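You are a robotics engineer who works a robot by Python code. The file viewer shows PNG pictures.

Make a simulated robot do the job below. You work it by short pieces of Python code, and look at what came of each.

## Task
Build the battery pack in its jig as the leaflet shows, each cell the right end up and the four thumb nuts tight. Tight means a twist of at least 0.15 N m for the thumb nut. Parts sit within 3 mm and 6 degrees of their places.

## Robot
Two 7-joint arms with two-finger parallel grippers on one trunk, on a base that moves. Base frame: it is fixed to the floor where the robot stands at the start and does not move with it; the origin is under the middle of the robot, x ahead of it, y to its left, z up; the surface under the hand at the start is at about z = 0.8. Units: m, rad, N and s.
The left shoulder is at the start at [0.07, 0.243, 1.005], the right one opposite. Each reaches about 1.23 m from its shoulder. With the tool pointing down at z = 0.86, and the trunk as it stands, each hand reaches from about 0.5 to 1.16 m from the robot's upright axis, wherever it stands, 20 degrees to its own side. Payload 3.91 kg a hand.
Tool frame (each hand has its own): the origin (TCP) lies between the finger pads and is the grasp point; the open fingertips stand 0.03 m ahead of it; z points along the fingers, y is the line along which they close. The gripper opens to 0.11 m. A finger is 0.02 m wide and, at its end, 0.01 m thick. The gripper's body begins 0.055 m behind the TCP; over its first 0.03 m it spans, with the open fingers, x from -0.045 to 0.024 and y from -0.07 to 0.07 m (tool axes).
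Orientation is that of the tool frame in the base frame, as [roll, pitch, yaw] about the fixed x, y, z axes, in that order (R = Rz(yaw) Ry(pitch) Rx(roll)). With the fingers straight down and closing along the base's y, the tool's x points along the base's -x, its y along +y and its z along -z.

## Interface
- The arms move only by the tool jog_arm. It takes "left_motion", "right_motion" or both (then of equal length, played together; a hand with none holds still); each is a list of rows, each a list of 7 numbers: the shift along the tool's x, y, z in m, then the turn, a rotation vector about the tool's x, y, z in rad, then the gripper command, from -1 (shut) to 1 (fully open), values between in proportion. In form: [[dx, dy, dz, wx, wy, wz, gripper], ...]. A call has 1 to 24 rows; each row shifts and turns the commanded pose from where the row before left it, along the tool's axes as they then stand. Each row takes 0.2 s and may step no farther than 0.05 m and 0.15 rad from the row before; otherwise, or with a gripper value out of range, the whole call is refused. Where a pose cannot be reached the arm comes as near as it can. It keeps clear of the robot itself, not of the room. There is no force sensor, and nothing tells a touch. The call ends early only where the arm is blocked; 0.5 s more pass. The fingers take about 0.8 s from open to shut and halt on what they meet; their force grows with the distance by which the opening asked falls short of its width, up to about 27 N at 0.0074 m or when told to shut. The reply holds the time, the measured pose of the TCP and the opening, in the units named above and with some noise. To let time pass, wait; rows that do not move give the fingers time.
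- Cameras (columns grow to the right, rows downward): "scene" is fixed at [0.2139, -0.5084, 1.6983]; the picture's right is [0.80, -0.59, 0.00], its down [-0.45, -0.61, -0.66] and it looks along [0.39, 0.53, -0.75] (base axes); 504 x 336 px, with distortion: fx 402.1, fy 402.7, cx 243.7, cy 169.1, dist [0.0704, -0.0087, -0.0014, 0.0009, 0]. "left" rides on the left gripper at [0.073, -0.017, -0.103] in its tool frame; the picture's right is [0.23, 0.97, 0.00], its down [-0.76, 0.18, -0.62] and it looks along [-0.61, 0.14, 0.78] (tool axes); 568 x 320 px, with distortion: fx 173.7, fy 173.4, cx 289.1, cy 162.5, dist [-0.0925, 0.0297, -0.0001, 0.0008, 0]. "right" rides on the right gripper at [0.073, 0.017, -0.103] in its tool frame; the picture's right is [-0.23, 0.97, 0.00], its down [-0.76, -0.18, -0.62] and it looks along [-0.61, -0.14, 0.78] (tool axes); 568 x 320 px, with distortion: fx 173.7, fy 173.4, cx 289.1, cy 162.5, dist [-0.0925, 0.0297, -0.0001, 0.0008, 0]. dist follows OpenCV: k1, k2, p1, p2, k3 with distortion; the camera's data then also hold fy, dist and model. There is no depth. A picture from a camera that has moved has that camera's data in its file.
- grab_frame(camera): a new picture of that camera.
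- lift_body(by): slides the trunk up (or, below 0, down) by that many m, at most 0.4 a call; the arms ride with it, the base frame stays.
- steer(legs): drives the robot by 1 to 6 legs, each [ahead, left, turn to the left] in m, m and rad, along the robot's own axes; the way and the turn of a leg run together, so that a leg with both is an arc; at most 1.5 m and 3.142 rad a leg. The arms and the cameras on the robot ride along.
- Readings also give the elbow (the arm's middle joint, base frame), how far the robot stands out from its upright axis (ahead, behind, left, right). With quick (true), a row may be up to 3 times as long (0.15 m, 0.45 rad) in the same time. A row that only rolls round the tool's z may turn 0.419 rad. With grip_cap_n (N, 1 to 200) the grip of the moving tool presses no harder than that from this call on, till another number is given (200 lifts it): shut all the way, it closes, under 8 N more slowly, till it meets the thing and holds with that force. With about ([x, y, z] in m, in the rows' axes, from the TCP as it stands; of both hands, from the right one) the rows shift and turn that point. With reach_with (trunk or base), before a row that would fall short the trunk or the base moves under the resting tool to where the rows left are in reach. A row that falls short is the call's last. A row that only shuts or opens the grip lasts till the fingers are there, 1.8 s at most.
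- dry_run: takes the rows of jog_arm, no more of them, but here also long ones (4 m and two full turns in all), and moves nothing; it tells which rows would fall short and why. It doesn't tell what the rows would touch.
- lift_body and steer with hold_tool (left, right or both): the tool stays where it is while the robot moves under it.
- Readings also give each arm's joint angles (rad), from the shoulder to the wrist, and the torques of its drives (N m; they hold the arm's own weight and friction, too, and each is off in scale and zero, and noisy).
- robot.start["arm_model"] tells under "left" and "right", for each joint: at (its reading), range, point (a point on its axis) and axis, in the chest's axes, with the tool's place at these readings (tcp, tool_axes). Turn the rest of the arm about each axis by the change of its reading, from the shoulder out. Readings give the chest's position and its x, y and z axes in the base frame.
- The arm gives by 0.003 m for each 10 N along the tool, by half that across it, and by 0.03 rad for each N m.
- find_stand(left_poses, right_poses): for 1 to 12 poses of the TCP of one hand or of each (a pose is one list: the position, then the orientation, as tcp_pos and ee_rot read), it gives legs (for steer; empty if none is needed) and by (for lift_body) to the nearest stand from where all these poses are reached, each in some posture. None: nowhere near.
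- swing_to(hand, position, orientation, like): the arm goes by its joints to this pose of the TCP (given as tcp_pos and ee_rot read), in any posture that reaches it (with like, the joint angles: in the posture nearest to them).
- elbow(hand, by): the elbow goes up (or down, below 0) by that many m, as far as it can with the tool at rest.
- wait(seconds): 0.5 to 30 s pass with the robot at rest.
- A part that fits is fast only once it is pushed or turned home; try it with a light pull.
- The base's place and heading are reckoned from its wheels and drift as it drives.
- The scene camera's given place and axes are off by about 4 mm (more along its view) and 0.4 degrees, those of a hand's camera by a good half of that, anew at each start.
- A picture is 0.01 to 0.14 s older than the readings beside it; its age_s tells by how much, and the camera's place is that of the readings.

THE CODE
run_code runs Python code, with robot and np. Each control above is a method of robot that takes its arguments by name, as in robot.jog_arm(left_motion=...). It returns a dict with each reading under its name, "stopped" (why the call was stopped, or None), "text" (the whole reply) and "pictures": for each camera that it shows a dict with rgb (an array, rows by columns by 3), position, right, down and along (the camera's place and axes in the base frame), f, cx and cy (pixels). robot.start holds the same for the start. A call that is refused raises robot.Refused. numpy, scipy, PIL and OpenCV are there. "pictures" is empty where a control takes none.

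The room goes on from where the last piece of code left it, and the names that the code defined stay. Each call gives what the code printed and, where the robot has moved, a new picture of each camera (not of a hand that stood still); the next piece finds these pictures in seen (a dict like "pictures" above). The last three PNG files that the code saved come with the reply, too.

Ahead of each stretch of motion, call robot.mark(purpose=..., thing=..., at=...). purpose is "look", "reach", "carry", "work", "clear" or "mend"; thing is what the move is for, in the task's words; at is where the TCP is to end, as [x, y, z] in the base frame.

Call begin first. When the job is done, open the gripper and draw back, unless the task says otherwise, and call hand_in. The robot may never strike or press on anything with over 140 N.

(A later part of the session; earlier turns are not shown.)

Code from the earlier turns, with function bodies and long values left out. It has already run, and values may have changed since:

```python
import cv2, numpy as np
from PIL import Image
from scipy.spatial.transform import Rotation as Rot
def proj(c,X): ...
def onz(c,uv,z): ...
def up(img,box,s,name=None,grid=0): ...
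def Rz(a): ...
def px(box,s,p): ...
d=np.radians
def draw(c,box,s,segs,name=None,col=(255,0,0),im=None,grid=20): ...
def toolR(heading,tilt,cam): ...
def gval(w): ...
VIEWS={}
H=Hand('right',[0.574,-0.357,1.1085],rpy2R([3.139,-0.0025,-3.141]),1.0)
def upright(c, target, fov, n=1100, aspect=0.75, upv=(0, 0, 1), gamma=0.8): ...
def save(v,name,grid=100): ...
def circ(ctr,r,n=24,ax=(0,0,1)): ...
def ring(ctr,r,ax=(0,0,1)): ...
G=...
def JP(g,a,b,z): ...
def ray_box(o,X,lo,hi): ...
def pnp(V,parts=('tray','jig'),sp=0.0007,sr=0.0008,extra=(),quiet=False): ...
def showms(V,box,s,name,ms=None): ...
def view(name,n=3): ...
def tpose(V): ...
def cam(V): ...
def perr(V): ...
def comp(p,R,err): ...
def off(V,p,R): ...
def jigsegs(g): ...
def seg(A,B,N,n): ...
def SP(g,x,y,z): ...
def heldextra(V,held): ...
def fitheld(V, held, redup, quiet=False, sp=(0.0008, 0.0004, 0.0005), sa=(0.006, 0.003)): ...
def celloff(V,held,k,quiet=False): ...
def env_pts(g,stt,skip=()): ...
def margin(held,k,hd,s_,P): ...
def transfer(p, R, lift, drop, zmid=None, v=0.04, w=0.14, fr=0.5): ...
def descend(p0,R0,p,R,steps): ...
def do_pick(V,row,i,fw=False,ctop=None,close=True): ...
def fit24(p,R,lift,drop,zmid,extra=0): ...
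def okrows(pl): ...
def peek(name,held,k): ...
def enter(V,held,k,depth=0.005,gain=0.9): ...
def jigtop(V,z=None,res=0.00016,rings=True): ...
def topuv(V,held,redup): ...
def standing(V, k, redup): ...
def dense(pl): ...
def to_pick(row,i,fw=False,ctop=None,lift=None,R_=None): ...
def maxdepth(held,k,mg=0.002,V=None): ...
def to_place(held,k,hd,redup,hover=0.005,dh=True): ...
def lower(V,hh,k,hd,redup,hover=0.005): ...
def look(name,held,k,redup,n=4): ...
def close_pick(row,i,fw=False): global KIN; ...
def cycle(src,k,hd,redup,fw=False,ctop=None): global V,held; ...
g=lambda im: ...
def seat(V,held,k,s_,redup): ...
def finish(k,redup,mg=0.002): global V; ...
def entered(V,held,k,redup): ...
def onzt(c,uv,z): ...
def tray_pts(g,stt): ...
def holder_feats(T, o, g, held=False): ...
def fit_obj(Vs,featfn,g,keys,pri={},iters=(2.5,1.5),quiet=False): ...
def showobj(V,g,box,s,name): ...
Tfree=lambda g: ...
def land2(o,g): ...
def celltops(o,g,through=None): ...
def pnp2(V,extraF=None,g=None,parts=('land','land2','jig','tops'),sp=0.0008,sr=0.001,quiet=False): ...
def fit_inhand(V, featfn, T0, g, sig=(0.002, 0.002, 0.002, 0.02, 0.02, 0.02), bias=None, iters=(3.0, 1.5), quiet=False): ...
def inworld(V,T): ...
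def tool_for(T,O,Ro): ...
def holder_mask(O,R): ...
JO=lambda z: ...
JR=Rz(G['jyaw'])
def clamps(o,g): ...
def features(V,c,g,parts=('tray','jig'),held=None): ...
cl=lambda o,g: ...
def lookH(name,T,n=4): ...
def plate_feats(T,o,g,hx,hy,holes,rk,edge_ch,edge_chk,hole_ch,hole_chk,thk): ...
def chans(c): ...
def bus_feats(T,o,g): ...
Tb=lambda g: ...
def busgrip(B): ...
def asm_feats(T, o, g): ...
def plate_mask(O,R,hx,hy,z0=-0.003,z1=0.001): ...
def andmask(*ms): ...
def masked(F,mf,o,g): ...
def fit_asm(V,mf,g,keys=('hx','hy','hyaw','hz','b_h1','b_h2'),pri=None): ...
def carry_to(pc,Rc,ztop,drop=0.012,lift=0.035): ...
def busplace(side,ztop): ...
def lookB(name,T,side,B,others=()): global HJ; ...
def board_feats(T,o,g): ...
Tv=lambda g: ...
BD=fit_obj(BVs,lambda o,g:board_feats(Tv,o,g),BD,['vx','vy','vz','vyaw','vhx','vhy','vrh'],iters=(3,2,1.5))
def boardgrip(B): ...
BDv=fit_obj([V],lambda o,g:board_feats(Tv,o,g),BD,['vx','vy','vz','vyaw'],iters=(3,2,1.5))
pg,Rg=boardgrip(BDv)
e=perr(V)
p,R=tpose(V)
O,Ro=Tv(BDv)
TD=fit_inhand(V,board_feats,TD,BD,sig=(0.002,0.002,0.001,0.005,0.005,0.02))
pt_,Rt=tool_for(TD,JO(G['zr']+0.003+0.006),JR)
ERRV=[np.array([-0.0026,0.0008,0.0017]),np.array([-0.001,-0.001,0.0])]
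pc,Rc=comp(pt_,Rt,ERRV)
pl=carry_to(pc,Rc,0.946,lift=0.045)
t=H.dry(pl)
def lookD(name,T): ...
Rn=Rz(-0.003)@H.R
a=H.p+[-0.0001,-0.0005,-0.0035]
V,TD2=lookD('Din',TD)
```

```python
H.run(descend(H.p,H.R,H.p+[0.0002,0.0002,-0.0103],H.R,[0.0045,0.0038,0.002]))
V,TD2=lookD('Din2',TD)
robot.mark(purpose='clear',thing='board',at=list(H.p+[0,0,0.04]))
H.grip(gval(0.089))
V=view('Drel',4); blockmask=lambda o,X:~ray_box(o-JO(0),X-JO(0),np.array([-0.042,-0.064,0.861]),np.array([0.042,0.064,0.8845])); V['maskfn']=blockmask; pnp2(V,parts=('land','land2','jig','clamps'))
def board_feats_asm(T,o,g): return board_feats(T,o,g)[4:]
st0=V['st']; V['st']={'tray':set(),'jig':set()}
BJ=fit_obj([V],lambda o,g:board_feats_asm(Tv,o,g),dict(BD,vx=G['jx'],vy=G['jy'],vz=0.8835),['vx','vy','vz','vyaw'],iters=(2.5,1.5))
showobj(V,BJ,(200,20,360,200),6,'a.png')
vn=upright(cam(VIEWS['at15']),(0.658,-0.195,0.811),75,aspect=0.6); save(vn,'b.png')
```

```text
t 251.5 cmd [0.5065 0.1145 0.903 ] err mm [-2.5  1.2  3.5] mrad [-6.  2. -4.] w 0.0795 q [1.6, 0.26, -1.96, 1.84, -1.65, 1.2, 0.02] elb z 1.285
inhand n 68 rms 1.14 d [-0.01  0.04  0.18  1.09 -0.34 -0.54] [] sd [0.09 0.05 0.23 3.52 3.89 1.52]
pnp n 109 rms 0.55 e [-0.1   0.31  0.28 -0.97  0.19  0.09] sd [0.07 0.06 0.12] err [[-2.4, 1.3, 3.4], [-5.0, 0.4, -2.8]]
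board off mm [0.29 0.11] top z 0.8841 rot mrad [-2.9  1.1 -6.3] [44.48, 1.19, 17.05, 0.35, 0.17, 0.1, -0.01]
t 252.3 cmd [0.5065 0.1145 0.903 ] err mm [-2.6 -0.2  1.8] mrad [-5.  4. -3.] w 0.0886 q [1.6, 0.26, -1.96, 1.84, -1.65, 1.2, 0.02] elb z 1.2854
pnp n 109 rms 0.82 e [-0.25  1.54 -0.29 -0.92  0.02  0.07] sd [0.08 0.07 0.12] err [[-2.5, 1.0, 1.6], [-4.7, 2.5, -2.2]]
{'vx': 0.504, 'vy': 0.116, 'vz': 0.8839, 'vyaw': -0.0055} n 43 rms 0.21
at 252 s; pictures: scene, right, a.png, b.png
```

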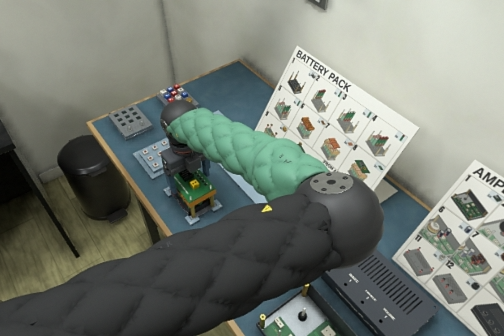

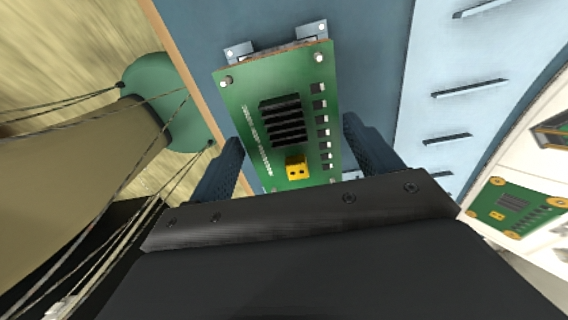

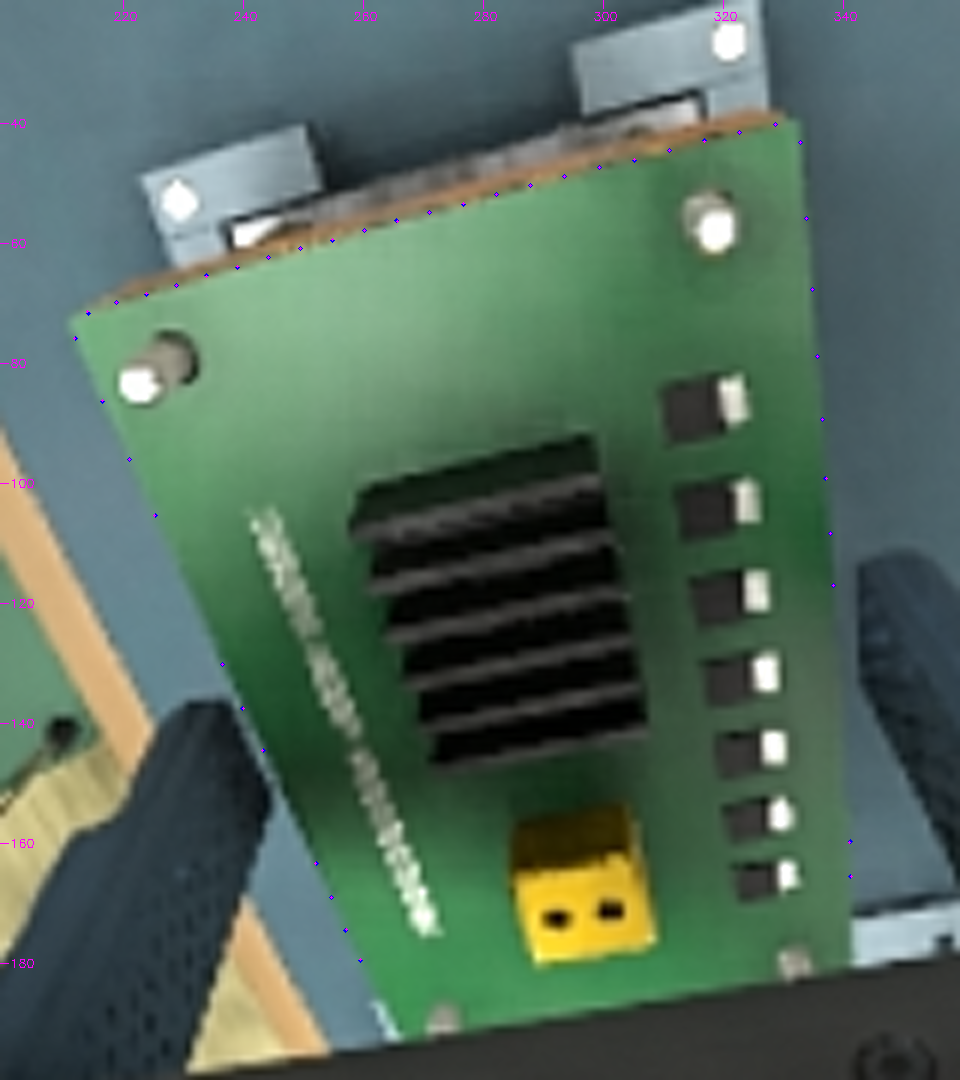

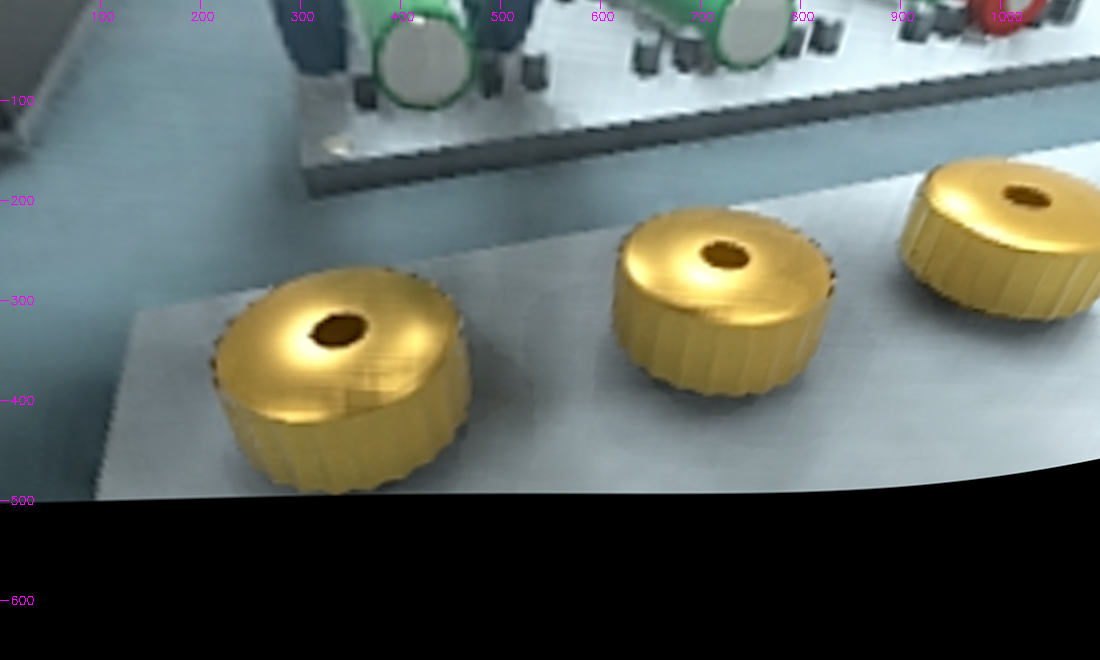

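```python
src24 = r'''
def nut_feats(T,o,g,sides=True):
    F=[]; O,R=T(g); ol=(o-O)@R; ez=np.array([0,0,1.])
    def W(g,X): O,R=T(g); return X[0]@R.T+O,X[1]@R.T,X[2]@R.T
    F.append(dict(fn=lambda g,o:W(g,circ(np.zeros(3),g['nrh'],12)),ch='R',sign=1,bias='b_nh',own=None,chk=lambda i,o:(o-i>50),sd=0.25,span=1.5))
    X,T_,N=circ(np.zeros(3),g['nr'],32); v=ol-X; v/=np.linalg.norm(v,axis=1,keepdims=True); fc=(v*N).sum(1)
    chk=lambda i,o:(i>25)&(o<0.3*i)
    F.append(dict(fn=lambda g,o:W(g,circ(np.array([0,0,-g['ndome']]),g['nr'],32)),ch='y',sign=-1,bias='b_ny',own=None,chk=chk,sd=0.45,mask=fc<-0.05))
    F.append(dict(fn=lambda g,o:W(g,circ(np.array([0,0,-g['nh']]),g['nr'],32)),ch='y',sign=-1,bias='b_ny',own=None,chk=chk,sd=0.5,mask=fc>0.05))
    return F
'''
open('lib24.py','w').write(src24); exec(src24)
NG=dict(nz=0.8165,nr=0.0108,nrh=0.0021,nh=0.010,ndome=0.0005,b_nh=0.0,b_ny=0.0)
for i,y in enumerate((-0.1,-0.1385,-0.177,-0.215)): NG['nx%d'%i]=0.6595; NG['ny%d'%i]=y
Tn=lambda i:(lambda g:(np.array([g['nx%d'%i],g['ny%d'%i],g['nz']]),np.eye(3)))
NV=[VIEWS[n] for n in ('A','pre15','at15','pre14','at13','B1pre','B2pre','B2grip','B1grip','Dpre')]
for V_ in NV[1:5]: pnp(V_,('tray','jig'),quiet=True)
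allnuts=lambda o,g:sum([nut_feats(Tn(i),o,g) for i in range(4)],[])
NG=fit_obj(NV,allnuts,NG,list(NG),dict(b_nh=(0,0.3),b_ny=(0,0.3),ndome=(0.0005,0.001)),iters=(4,3,2,1.5))
showobj(VIEWS['at15'],NG,(0,0,360,150),4,'a.png')
c=cam(VIEWS['Drel']); Ob=np.array([BJ['vx'],BJ['vy'],BJ['vz']])
for nm,uv in [('sink base far-left',(597,437)),('sink base near-left',(362,490))]:
    print(nm,((onz(c,px((200,20),6,uv),BJ['vz'])-JO(BJ['vz']))*1e3).round(1))
for z in (0.012,0.014): print('sink top',z,[((onz(c,px((200,20),6,uv),BJ['vz']+z)-JO(BJ['vz']))*1e3).round(1) for uv in [(604,478),(349,522)]])
print('chip',[((onz(c,px((200,20),6,uv),BJ['vz']+0.002)-JO(BJ['vz']))*1e3).round(1) for uv in [(745,375),(662,388)]])
print('conn',[((onz(c,px((200,20),6,uv),BJ['vz']+0.013)-JO(BJ['vz']))*1e3).round(1) for uv in [(655,942),(536,967)]])
```

```text
{'nz': 0.8188, 'nr': 0.0106, 'nrh': 0.0026, 'nh': 0.0094, 'ndome': 0.0006, 'b_nh': -0.343, 'b_ny': -0.4389, 'nx0': 0.6607, 'ny0': -0.1006, 'nx1': 0.6607, 'ny1': -0.1387, 'nx2': 0.6608, 'ny2': -0.177, 'nx3': 0.6609, 'ny3': -0.2152} n 964 rms 1.08
sink base far-left [14.9 35.   0. ]
sink base near-left [-13.7  35.4   0. ]
sink top 0.012 [array([14.9, 34.2, 12. ]), array([-13.2,  35.9,  12. ])]
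sink top 0.014 [array([15. , 34.8, 14. ]), array([-12.7,  36.6,  14. ])]
chip [array([32.2, 38.6,  2. ]), array([23. , 39.3,  2. ])]
conn [array([  9.1, -33.4,  13. ]), array([ -8.9, -34.4,  13. ])]
at 252 s; pictures: a.png
```

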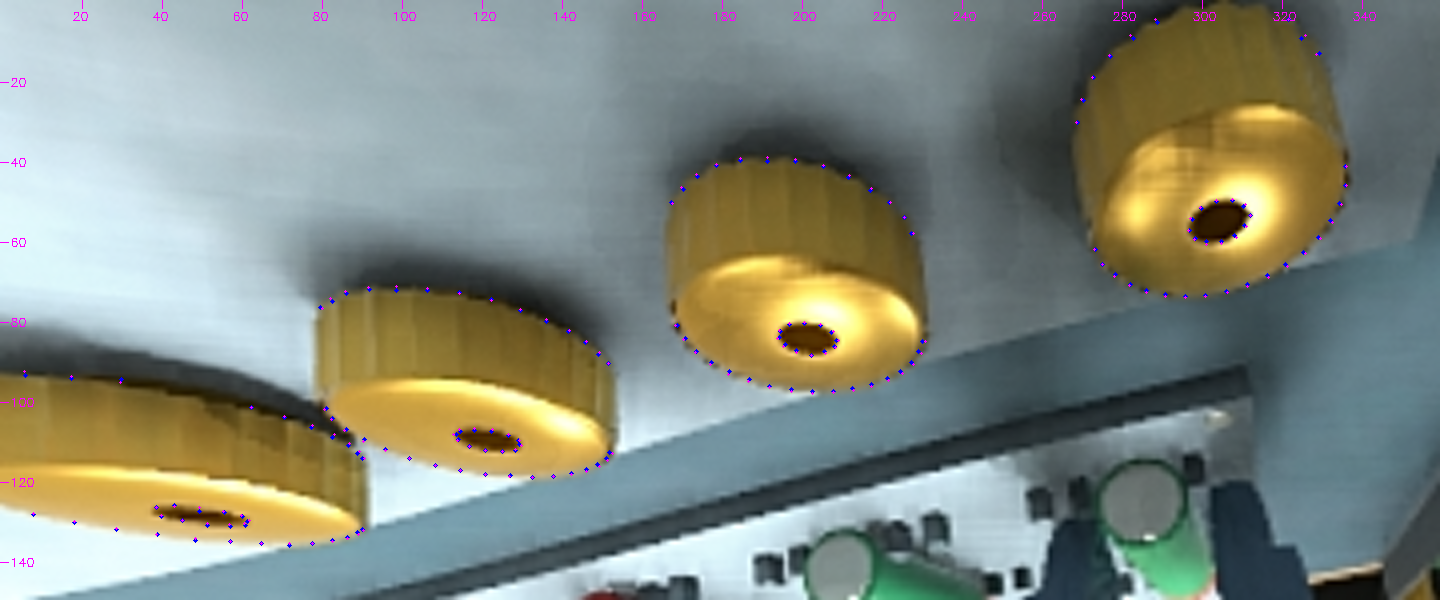

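```python
def nutgrip(i,hd,g=None):
    g=NG if g is None else g
    return np.array([g['nx%d'%i],g['ny%d'%i],g['nz']-0.0088+0.03]),toolR(d(hd),0,1)
pg,Rg=nutgrip(0,170); ERRV=[np.array([-0.0025,0.0008,0.0020]),np.array([0.0,-0.001,0.0])]
pc,Rc=comp(pg+[0,0,0.018],Rg,ERRV)
pl=transfer(pc,Rc,0.942-H.p[2],0.025,0.944,fr=0.55); pl+=descend(*pl[-1],pc,Rc,[0.015,0.007,0.003]); print(np.round([a for a,b in pl],3).tolist()); t=H.dry(pl); print(t); assert 'every' in t
ws=np.interp(np.arange(len(pl)),[0,2,len(pl)-5,len(pl)],[0.089,0.089,0.028,0.028])
robot.mark(purpose='reach',thing='thumb nut 1',at=list(pg))
H.run(pl,gs=[gval(w_) for w_ in ws])
V=view('N0pre',4); pnp2(V,allnuts,NG,parts=('land2','clamps')); print(off(V,pg+[0,0,0.018],Rg)); showobj(V,NG,(130,0,450,210),4,'a.png')
```

```text
[[0.507, 0.115, 0.925], [0.508, 0.112, 0.942], [0.519, 0.098, 0.943], [0.535, 0.075, 0.944], [0.555, 0.047, 0.944], [0.576, 0.019, 0.944], [0.594, -0.006, 0.944], [0.609, -0.027, 0.939], [0.625, -0.049, 0.927], [0.64, -0.07, 0.91], [0.656, -0.092, 0.89], [0.663, -0.101, 0.881], [0.663, -0.101, 0.866], [0.663, -0.101, 0.859], [0.663, -0.101, 0.856]]
every row is in reach
t 256.2 cmd [ 0.6632 -0.1014  0.856 ] err mm [-2.5  2.6  2.9] mrad [-2.  1. -1.] w 0.0282 q [1.56, 0.53, -2.0, 1.63, -1.62, 1.13, -1.86] elb z 1.2661
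pnp n 218 rms 0.86 e [-0.52  0.43 -0.19 -1.7   0.26  1.75] sd [0.08 0.12 0.19] err [[-2.7, 2.5, 2.8], [-2.2, 2.5, 0.1]]
off mm [-0.23  1.7   0.78] mrad [-2.2  3.5  0.1]
at 256 s; pictures: scene, right, a.png
```

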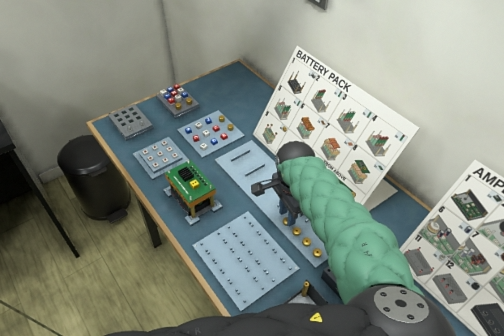

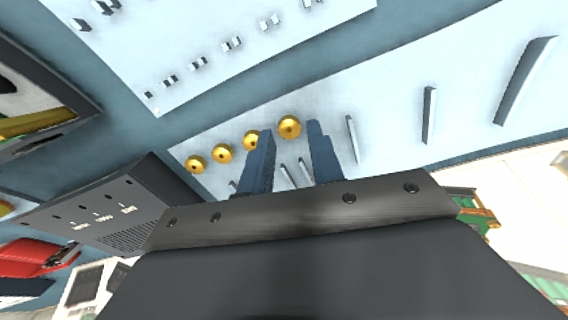

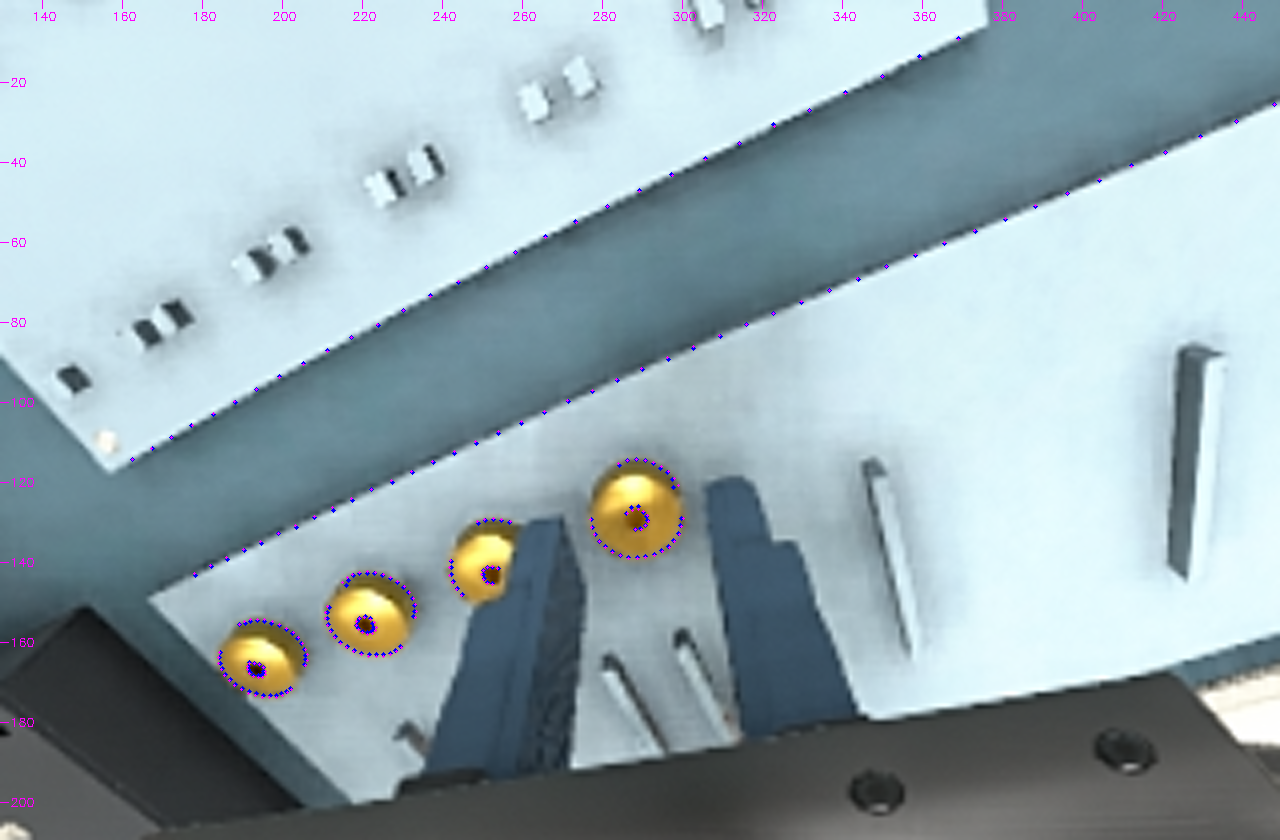

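```python
import inspect
import glob,os
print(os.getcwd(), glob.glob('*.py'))
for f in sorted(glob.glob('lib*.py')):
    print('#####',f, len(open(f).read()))
```

```text
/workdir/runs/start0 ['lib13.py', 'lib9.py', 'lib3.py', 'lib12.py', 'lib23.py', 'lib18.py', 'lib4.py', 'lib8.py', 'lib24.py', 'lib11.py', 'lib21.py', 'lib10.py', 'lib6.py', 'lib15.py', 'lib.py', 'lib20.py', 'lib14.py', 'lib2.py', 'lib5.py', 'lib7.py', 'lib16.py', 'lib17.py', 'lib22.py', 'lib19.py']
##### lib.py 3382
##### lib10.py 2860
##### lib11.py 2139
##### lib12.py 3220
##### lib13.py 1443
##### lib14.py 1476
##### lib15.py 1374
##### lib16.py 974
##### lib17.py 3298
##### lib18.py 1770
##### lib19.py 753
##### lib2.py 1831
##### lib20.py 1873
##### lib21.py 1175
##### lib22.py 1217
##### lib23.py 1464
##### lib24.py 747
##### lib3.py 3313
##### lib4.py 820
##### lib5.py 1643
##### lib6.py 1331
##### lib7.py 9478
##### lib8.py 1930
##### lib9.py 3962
at 256 s; pictures: none, as the robot has not moved
```

```python
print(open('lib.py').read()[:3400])
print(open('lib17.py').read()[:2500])
print(H.r.keys())
print(H.r['text'])
up(V,(184,100,394,300),4,'a.png')
```

```text
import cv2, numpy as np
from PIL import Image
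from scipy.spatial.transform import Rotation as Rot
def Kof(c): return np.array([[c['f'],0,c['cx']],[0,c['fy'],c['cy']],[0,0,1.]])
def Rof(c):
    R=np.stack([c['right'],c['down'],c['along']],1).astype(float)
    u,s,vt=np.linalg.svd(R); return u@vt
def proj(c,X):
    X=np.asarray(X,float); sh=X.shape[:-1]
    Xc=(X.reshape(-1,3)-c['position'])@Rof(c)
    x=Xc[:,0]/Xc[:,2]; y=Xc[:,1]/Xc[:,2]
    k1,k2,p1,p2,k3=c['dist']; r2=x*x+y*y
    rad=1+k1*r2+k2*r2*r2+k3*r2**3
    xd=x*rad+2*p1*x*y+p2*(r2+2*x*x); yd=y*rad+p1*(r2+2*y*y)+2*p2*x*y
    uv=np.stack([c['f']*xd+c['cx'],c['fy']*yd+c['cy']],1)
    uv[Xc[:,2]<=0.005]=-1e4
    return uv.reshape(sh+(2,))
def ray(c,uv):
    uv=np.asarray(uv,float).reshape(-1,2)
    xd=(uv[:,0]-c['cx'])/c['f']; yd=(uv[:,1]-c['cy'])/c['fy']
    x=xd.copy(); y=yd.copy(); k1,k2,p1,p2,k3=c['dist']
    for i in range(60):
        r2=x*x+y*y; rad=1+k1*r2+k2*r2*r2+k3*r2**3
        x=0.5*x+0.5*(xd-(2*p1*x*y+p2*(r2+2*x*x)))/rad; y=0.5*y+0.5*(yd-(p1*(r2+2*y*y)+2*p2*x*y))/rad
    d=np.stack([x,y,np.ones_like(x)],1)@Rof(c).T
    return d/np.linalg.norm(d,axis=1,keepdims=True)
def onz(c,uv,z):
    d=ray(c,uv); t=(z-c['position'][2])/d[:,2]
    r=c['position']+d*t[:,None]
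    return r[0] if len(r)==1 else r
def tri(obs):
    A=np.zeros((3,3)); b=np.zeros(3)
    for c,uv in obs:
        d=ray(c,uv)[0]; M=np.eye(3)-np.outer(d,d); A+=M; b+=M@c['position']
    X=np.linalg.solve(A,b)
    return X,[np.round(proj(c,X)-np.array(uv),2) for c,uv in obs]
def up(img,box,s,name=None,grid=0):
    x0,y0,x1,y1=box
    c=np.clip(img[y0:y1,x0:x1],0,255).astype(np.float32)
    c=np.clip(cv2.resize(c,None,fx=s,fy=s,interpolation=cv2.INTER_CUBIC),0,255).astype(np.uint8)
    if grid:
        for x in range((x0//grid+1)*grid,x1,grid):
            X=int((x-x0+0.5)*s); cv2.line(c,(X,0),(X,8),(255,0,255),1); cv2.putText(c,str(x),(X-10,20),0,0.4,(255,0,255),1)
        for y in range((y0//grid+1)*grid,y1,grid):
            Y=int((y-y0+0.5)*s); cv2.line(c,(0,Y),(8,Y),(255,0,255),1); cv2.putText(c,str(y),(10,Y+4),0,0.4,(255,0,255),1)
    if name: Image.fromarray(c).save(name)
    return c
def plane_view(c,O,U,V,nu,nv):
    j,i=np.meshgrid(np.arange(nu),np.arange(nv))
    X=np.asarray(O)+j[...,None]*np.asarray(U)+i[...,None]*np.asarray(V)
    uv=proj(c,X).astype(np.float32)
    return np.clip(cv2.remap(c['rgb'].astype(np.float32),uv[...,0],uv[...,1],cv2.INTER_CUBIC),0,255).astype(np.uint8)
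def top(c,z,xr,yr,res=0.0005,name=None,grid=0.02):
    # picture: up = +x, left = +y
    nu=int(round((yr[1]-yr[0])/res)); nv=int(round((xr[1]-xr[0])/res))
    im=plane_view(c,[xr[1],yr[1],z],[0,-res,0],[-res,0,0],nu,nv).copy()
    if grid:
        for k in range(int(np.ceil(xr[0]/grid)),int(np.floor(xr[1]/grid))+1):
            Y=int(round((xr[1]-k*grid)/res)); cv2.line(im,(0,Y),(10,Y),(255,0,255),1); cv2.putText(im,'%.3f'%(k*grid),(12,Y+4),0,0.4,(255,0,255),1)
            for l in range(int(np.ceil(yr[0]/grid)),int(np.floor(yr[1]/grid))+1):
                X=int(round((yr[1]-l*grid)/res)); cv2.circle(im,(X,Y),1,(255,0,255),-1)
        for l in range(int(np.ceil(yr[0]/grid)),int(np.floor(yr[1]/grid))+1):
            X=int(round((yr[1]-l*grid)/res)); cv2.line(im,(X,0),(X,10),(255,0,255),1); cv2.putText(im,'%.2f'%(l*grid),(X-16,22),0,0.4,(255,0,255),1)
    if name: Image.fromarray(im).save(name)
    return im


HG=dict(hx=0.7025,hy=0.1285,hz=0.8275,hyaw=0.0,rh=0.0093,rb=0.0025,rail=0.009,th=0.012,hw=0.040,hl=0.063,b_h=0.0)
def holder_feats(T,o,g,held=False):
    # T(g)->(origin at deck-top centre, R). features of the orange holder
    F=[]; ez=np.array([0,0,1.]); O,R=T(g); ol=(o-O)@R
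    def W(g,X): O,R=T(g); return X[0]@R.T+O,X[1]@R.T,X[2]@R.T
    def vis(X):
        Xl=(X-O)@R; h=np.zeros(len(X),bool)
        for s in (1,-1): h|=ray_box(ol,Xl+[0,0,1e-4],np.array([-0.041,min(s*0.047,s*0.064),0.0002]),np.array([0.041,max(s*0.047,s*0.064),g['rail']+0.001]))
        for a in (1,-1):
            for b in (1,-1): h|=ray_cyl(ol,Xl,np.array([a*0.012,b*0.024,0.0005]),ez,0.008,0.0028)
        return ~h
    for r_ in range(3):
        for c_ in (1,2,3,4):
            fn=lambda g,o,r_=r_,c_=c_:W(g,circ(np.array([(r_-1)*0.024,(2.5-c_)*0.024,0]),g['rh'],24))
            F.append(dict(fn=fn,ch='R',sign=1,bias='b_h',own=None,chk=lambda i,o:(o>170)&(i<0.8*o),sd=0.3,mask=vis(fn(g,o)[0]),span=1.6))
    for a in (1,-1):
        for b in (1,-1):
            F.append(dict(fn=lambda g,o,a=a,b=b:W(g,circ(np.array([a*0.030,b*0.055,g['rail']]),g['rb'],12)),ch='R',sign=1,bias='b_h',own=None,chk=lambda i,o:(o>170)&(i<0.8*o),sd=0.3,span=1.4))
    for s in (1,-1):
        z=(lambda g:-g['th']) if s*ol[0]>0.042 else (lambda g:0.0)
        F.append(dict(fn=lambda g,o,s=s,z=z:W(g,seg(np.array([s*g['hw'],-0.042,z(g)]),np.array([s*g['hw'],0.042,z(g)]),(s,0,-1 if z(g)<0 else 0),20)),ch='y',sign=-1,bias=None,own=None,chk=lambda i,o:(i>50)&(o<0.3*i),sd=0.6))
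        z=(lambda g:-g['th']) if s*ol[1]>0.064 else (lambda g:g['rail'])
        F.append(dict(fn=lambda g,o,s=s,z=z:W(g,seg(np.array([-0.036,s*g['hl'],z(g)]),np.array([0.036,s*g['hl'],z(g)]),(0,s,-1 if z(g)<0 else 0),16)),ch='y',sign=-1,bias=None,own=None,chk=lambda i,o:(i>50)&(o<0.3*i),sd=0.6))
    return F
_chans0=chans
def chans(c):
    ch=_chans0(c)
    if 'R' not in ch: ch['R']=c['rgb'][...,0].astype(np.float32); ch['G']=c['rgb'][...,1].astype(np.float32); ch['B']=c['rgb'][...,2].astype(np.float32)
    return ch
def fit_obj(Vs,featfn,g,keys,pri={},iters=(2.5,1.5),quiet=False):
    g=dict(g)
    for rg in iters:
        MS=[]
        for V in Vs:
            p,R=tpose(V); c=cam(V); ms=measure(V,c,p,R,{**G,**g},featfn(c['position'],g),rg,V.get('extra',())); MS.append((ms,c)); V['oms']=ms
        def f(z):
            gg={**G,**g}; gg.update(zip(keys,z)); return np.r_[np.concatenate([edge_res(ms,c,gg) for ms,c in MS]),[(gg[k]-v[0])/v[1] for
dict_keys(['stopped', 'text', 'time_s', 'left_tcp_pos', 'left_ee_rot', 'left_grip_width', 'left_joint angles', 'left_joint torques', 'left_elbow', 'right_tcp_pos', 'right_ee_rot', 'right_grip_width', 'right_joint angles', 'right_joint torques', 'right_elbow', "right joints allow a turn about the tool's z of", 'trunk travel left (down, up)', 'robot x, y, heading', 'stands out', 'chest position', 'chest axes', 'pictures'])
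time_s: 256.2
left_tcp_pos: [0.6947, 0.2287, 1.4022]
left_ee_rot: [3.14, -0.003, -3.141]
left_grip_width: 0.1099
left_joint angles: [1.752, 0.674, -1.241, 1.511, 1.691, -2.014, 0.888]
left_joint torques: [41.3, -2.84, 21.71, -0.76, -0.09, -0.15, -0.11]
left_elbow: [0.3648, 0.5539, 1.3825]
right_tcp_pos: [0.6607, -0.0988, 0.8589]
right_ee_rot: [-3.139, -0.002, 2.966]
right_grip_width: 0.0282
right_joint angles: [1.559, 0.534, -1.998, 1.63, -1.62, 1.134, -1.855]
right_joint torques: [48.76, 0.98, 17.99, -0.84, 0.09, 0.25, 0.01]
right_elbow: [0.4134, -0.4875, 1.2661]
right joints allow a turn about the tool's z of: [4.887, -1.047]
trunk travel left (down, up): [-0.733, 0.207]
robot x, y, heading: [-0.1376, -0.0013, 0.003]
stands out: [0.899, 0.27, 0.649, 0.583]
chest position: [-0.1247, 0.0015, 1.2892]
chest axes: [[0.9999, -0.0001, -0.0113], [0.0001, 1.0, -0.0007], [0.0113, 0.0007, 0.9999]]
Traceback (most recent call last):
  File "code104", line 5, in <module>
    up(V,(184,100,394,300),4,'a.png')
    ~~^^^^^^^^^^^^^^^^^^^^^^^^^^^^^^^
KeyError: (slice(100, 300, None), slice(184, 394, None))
at 256 s; pictures: none, as the robot has not moved
```

```python
up(V['rgb'],(184,100,394,300),4,'a.png')
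print(sorted(glob.glob('*.png')))
print(list(VIEWS.keys()))
```

```text
['a.png', 'b.png', 'c.png']
['A', 'B', 'pre1', 'g1', 'g1b', 'g1c', 'g1d', 'h1', 'h1b', 'h1c', 'h1d', 'h1e', 'h1f', 'h1g', 'h1h', 'pre03', 'at03', 'gr03', 'top11', 'hov11', 'in11', 'rel11', 'pre04', 'at04', 'gr04', 'top21', 'hov21', 'in21', 'rel21', 'pre01', 'at01', 'gr01', 'top02', 'hov02', 'in02', 'rel02', 'pre02', 'at02', 'gr02', 'top12', 'hov12', 'in12', 'st12', 'rel12', 'pre10', 'at10', 'gr10', 'top22', 'hov22', 'in22', 'st22', 'rel22', 'pre05', 'at05', 'gr05', 'top03', 'hov03', 'in03', 'st03', 'rel03', 'pre12', 'at12', 'gr12', 'top13', 'hov13', 'in13', 'rel13', 'pre14', 'at14', 'gr14', 'top23', 'hov23', 'in23', 'st23', 'rel23', 'pre15', 'at15', 'gr15', 'top04', 'hov04', 'in04', 'st04', 'rel04', 'pre11', 'at11', 'gr11', 'top14', 'hov14', 'in14', 'st14', 'rel14', 'pre13', 'at13', 'gr13', 'top24', 'hov24', 'in24', 'rel24', 'Hpre', 'Hgrip', 'Hhov', 'Hin', 'Hin2', 'Hin3', 'Hin4', 'Hrel', 'B1pre', 'B1grip', 'B1hov', 'B1in', 'B1rel', 'B2pre', 'B2grip', 'B2hov', 'B2in', 'B2rel', 'Dpre', 'Dgrip', 'Dhov', 'Din', 'Din2', 'Drel', 'N0pre']
at 256 s; pictures: a.png
```

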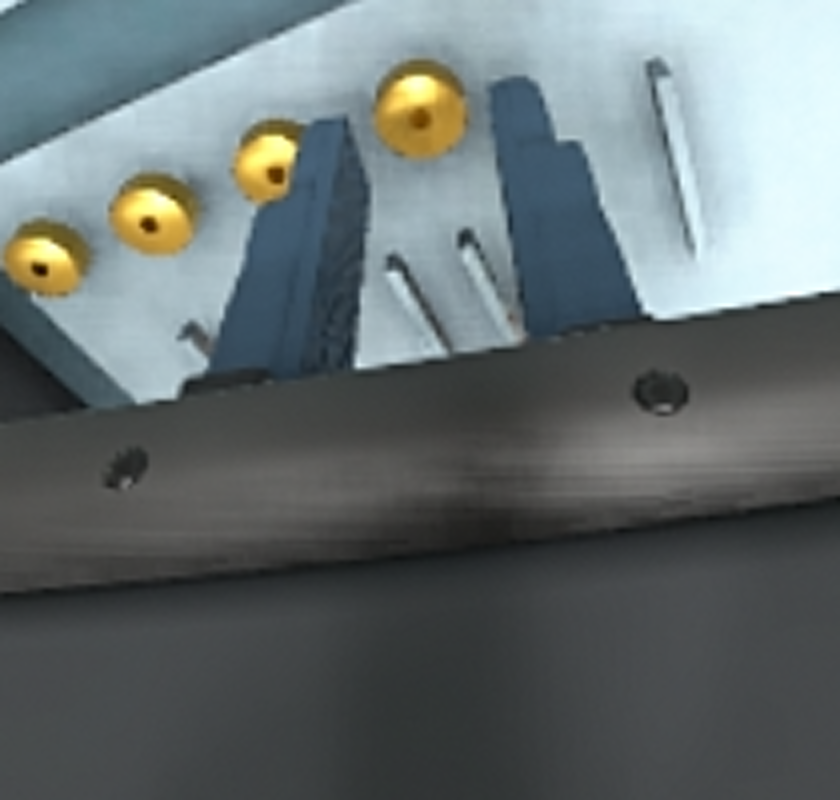

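```python
pg,Rg=nutgrip(0,170)
e=perr(V); e=[e[0]-np.array([0,0,0.0005]),e[1]]
pc,Rc=comp(pg,Rg,e)
robot.mark(purpose='reach',thing='thumb nut 1',at=list(pg))
H.run(descend(H.p,H.R,pc,Rc,[0.008,0.006,0.004]))
V=view('N0at',3); pnp2(V,allnuts,NG,parts=('land2','clamps')); print(off(V,pg,Rg))
up(V['rgb'],(214,110,364,230),6,'a.png')
```

```text
t 257.4 cmd [ 0.6634 -0.1031  0.8377] err mm [-1.9  0.3  2.4] mrad [-5.  3. -1.] w 0.0282 q [1.54, 0.53, -2.0, 1.61, -1.64, 1.12, -1.86] elb z 1.2574
pnp n 211 rms 0.73 e [-1.06  1.19  0.99 -2.93  0.11  0.45] sd [0.06 0.11 0.17] err [[-2.4, 0.9, 2.6], [-6.9, 2.6, -0.1]]
off mm [ 0.3  -1.62  0.28] mrad [-4.7  0.2 -0.2]
at 257 s; pictures: scene, right, a.png
```

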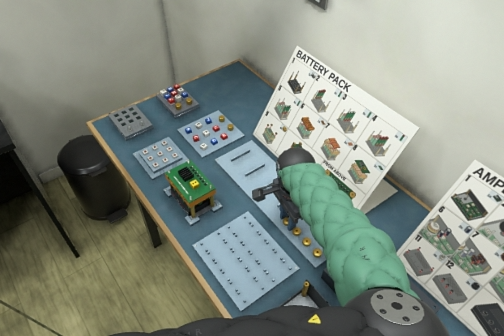

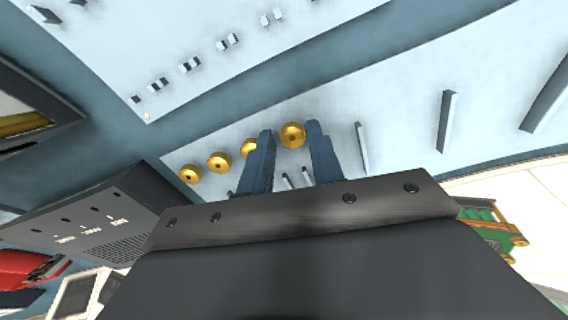

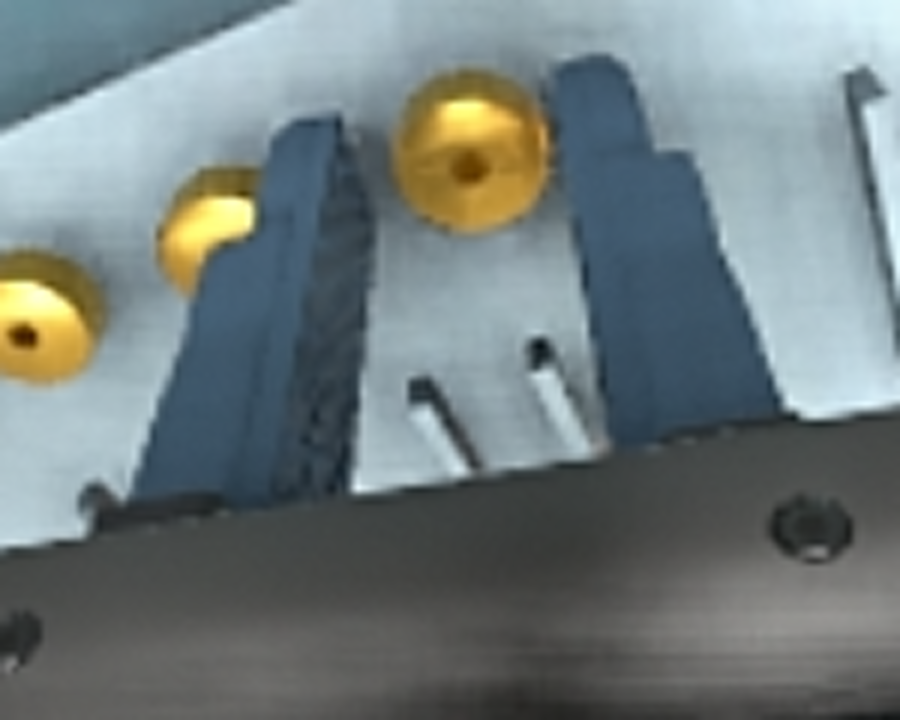

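```python
q=H.p+[-0.0003,0.0012,0]
H.run([(q,H.R),(q,H.R)],-1.0)
V=view('N0grip',4); pnp2(V,None,NG,parts=('land2','clamps')); 
T0=(np.array([0,0,0.0212]),np.diag([-1.,1,-1]))
TN=fit_inhand(V,nut_feats,T0,NG,sig=(0.002,0.0004,0.0006,0.004,0.01,0.001)); print(TN[0]*1e3, TN[1][:,2])
print(inworld(V,TN))
up(V['rgb'],(244,110,344,190),9,'a.png')
print(H.r['right_joint torques'])
```

```text
t 257.9 cmd [ 0.6631 -0.1019  0.8377] err mm [-2.7  1.2  2. ] mrad [ 1. -1. -1.] w 0.0207 q [1.53, 0.53, -2.0, 1.62, -1.64, 1.11, -1.86] elb z 1.257
pnp n 76 rms 0.39 e [-0.   -0.   -0.19 -0.17 -0.01  0.36] sd [0.07 0.8  0.26] err [[-2.8, 1.1, 0.6], [2.4, -0.5, -1.5]]
inhand n 22 rms 0.46 d [-0.26 -0.15  0.72 -0.33 -0.02 -0.  ] [] sd [0.45 0.21 0.76 4.01 9.75 1.  ]
[ 0.26343268 -0.15256617 20.48006778] [ 1.69186966e-05  3.27260593e-04 -9.99999946e-01]
(array([ 0.66007441, -0.10082633,  0.81790719]), array([[ 0.98451572,  0.17527253, -0.00288869],
       [-0.17528381,  0.98450868, -0.00427029],
       [ 0.00209547,  0.00471051,  0.99998671]]))
[49.02, 0.65, 17.93, -0.36, 0.09, 0.06, 0.0]
at 258 s; pictures: scene, right, a.png
```

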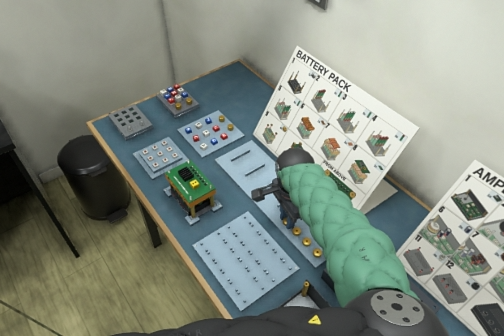

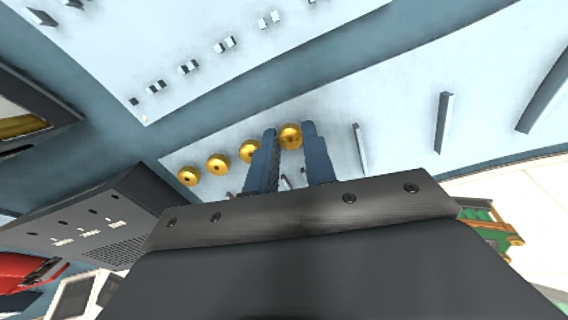

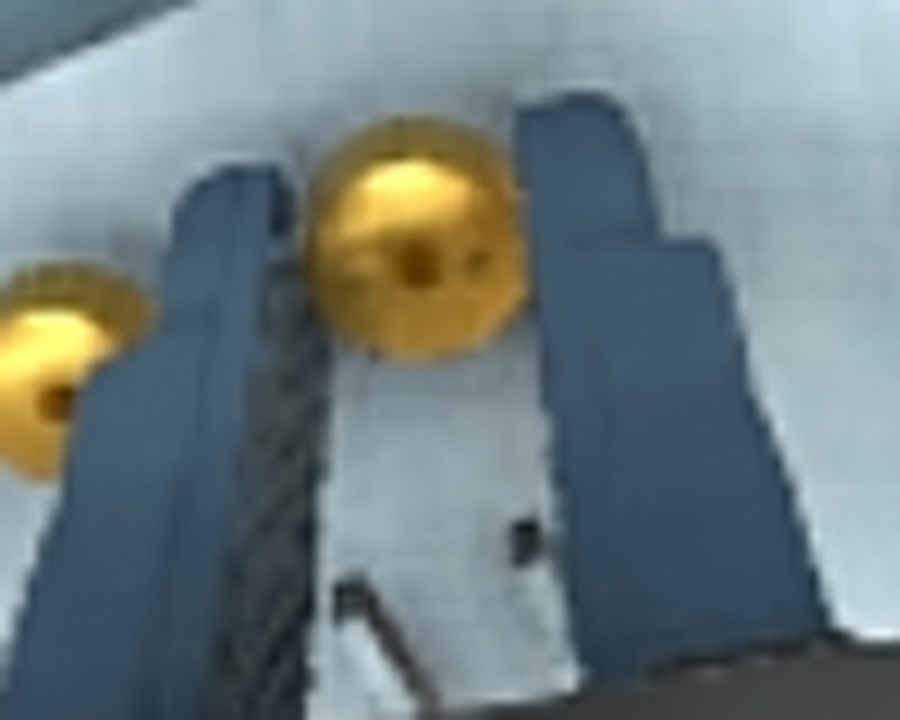

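```python
NH=0.013
def stud(a,b,z=0.8945): return JP(G,a*0.030,b*0.055,z)
def nutpose(TN,ab,hd,h):
    R=toolR(d(hd),0,1); return stud(*ab)+[0,0,h+NH]-R@TN[0],R
ab=(-1,-1)
p,R=nutpose(TN,ab,255,0.020); pc,Rc=comp(p,R,ERRV); print(ERRV,p)
pl=carry_to(pc,Rc,0.968,lift=0.04)
print(len(pl)); print(np.array([a for a,b in pl]).round(3)); print(H.dry(pl))
# the turn afterwards
pl2=pl[-1:]+[(pc,toolR(d(h_),0,1)) for h_ in np.arange(235,-80,-20)]
print(H.dry(pl[::3]+pl2))
```

```text
[array([-0.0025,  0.0008,  0.002 ]), array([ 0.   , -0.001,  0.   ])] [0.4735383  0.06151747 0.94798007]
17
[[ 0.663 -0.102  0.857]
 [ 0.663 -0.102  0.885]
 [ 0.659 -0.098  0.9  ]
 [ 0.651 -0.092  0.914]
 [ 0.641 -0.083  0.927]
 [ 0.627 -0.071  0.938]
 [ 0.612 -0.057  0.947]
 [ 0.594 -0.042  0.955]
 [ 0.576 -0.026  0.961]
 [ 0.556 -0.009  0.965]
 [ 0.536  0.008  0.968]
 [ 0.514  0.027  0.968]
 [ 0.488  0.05   0.966]
 [ 0.476  0.061  0.964]
 [ 0.476  0.061  0.955]
 [ 0.476  0.061  0.949]
 [ 0.476  0.061  0.946]]
every row is in reach
every row is in reach
at 258 s; pictures: scene
```

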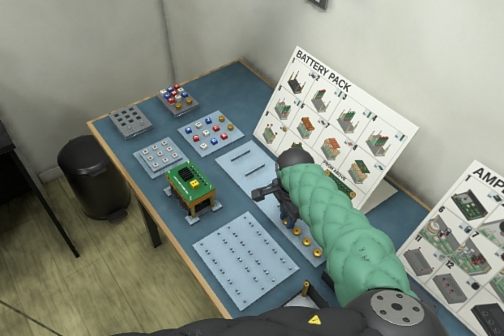

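```python
HD0=245
p,R=nutpose(TN,ab,HD0,0.020); pc,Rc=comp(p,R,ERRV)
pl=carry_to(pc,Rc,0.966,lift=0.04)
robot.mark(purpose='carry',thing='thumb nut 1',at=list(nutpose(TN,ab,HD0,0)[0]))
H.run(pl)
V=view('N0top',4); V['maskfn']=blockmask; pnp2(V,parts=('land','land2','jig','clamps')); print(off(V,p,R))
print(H.r["right joints allow a turn about the tool's z of"],H.r['right_joint torques'])
up(V['rgb'],(224,100,364,210),7,'a.png')
```

```text
t 262.3 cmd [0.4761 0.0607 0.946 ] err mm [-3.9  1.4  2.6] mrad [1. 7. 0.] w 0.0207 q [1.65, 0.38, -1.96, 2.0, -1.66, 1.21, -2.66] elb z 1.324
pnp n 227 rms 0.49 e [-0.07 -0.37  0.06 -0.43 -1.16 -0.13] sd [0.18 0.13 0.17] err [[-4.0, 0.8, 2.7], [-0.4, 5.0, -1.3]]
off mm [-1.55 -0.    0.67] mrad [-0.4  6.  -1.3]
[5.76, -0.175] [45.25, 0.93, 17.8, 0.32, 0.13, 0.07, 0.0]
at 262 s; pictures: scene, right, a.png
```

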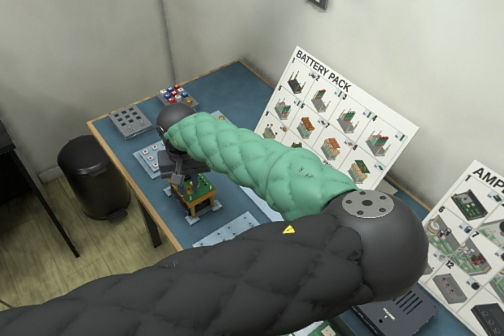

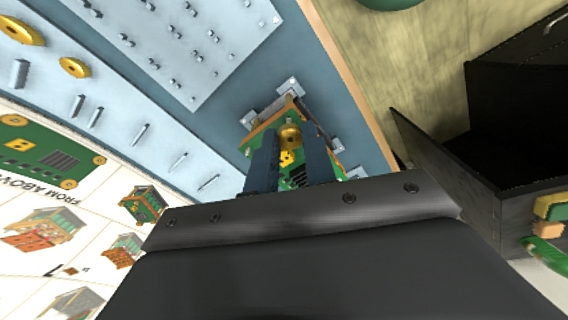

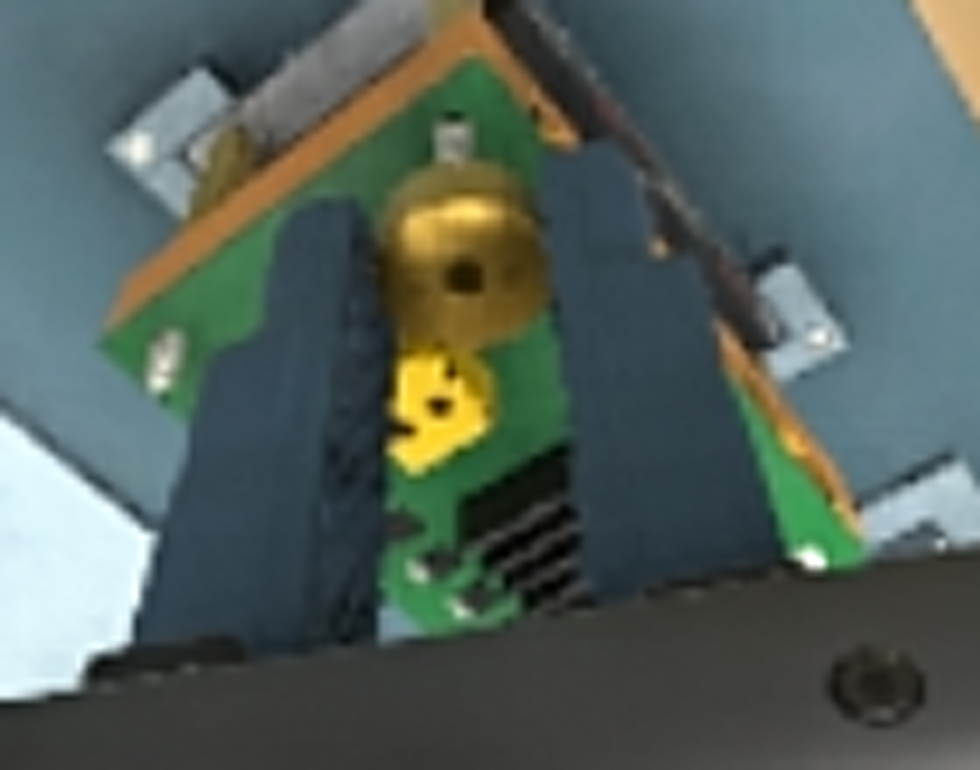

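```python
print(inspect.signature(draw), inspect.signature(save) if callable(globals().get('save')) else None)
def overlay(V,curves,box,s,name,gain=1.0):
    c=cam(V); im=up(np.clip(V['rgb'].astype(np.float32)*gain,0,255),box,s).copy()
    for X,col in curves:
        uv=(proj(c,np.array(X))-np.array(box[:2])+0.5)*s-0.5
        cv2.polylines(im,[np.round(uv*16).astype(np.int32)],False,col,1,cv2.LINE_AA,4)
    Image.fromarray(im).save(name)
def nutcurves(O,col=(0,255,255)):
    return [(ring(O,NG['nrh']),col),(ring(O-[0,0,0.0005],NG['nr']),col),(ring(O-[0,0,NG['nh']],NG['nr']),col)]
def studcurves():
    o=[]
    for a in (1,-1):
        for b in (1,-1): o+=[(ring(stud(a,b),0.002),(255,0,0)),(ring(stud(a,b,0.8839),0.002),(255,0,0))]
    return o
TN2=fit_inhand(V,nut_feats,(TN[0],TN[1]),NG,sig=(0.002,0.0004,0.0004,0.004,0.01,0.001)); print(TN2[0]*1e3)
O=inworld(V,TN2)[0]; print('nut-stud',(O-stud(*ab))*1e3)
overlay(V,studcurves()+nutcurves(O),(234,105,354,195),9,'a.png',1.3)
```

```text
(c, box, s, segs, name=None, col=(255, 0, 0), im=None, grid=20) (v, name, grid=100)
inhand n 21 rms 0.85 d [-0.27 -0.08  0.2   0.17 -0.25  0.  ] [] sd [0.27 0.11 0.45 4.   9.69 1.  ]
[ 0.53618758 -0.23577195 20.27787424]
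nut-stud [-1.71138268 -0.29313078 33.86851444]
at 262 s; pictures: a.png
```

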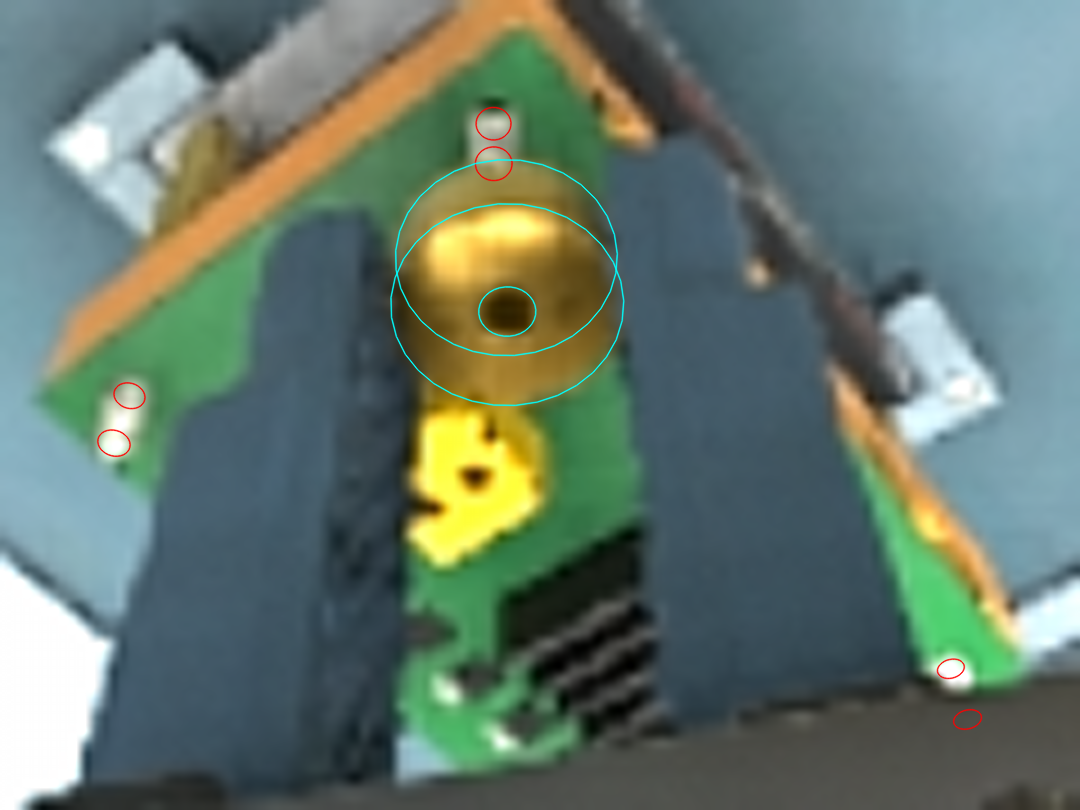

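```python
TN=(np.array([0.0004,-0.0002,0.0205]),TN[1])
e1=perr(V); e=[0.55*e1[0]+0.45*ERRV[0],0.4*e1[1]+0.6*ERRV[1]]
p,R=nutpose(TN,ab,HD0,0.0025); pc,Rc=comp(p,R,e)
H.run(descend(H.p,H.R,pc,Rc,[0.008,0.006,0.003]))
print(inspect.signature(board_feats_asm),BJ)
V=view('N0hov',4); V['maskfn']=blockmask; pnp2(V,parts=('land','land2','jig','clamps')); print(off(V,p,R))
O=inworld(V,TN)[0]; print('nut-stud',(O-stud(*ab)-[0,0,NH])*1e3,H.r['right_joint torques'])
overlay(V,studcurves()+nutcurves(O),(224,100,364,205),7,'a.png',1.3)
```

```text
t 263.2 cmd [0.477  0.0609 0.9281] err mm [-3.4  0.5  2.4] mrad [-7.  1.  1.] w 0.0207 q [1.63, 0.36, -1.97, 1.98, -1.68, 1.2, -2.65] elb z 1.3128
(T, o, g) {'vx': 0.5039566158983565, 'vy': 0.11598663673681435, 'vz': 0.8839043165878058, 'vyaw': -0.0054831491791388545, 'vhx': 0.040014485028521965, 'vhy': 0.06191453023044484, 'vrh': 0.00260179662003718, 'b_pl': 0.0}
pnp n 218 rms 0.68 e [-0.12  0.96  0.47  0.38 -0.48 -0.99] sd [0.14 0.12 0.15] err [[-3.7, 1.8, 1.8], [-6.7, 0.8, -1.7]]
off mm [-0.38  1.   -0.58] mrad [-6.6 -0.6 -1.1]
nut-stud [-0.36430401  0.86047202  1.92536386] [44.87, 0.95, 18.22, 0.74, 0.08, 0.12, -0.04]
at 263 s; pictures: scene, right, a.png
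```

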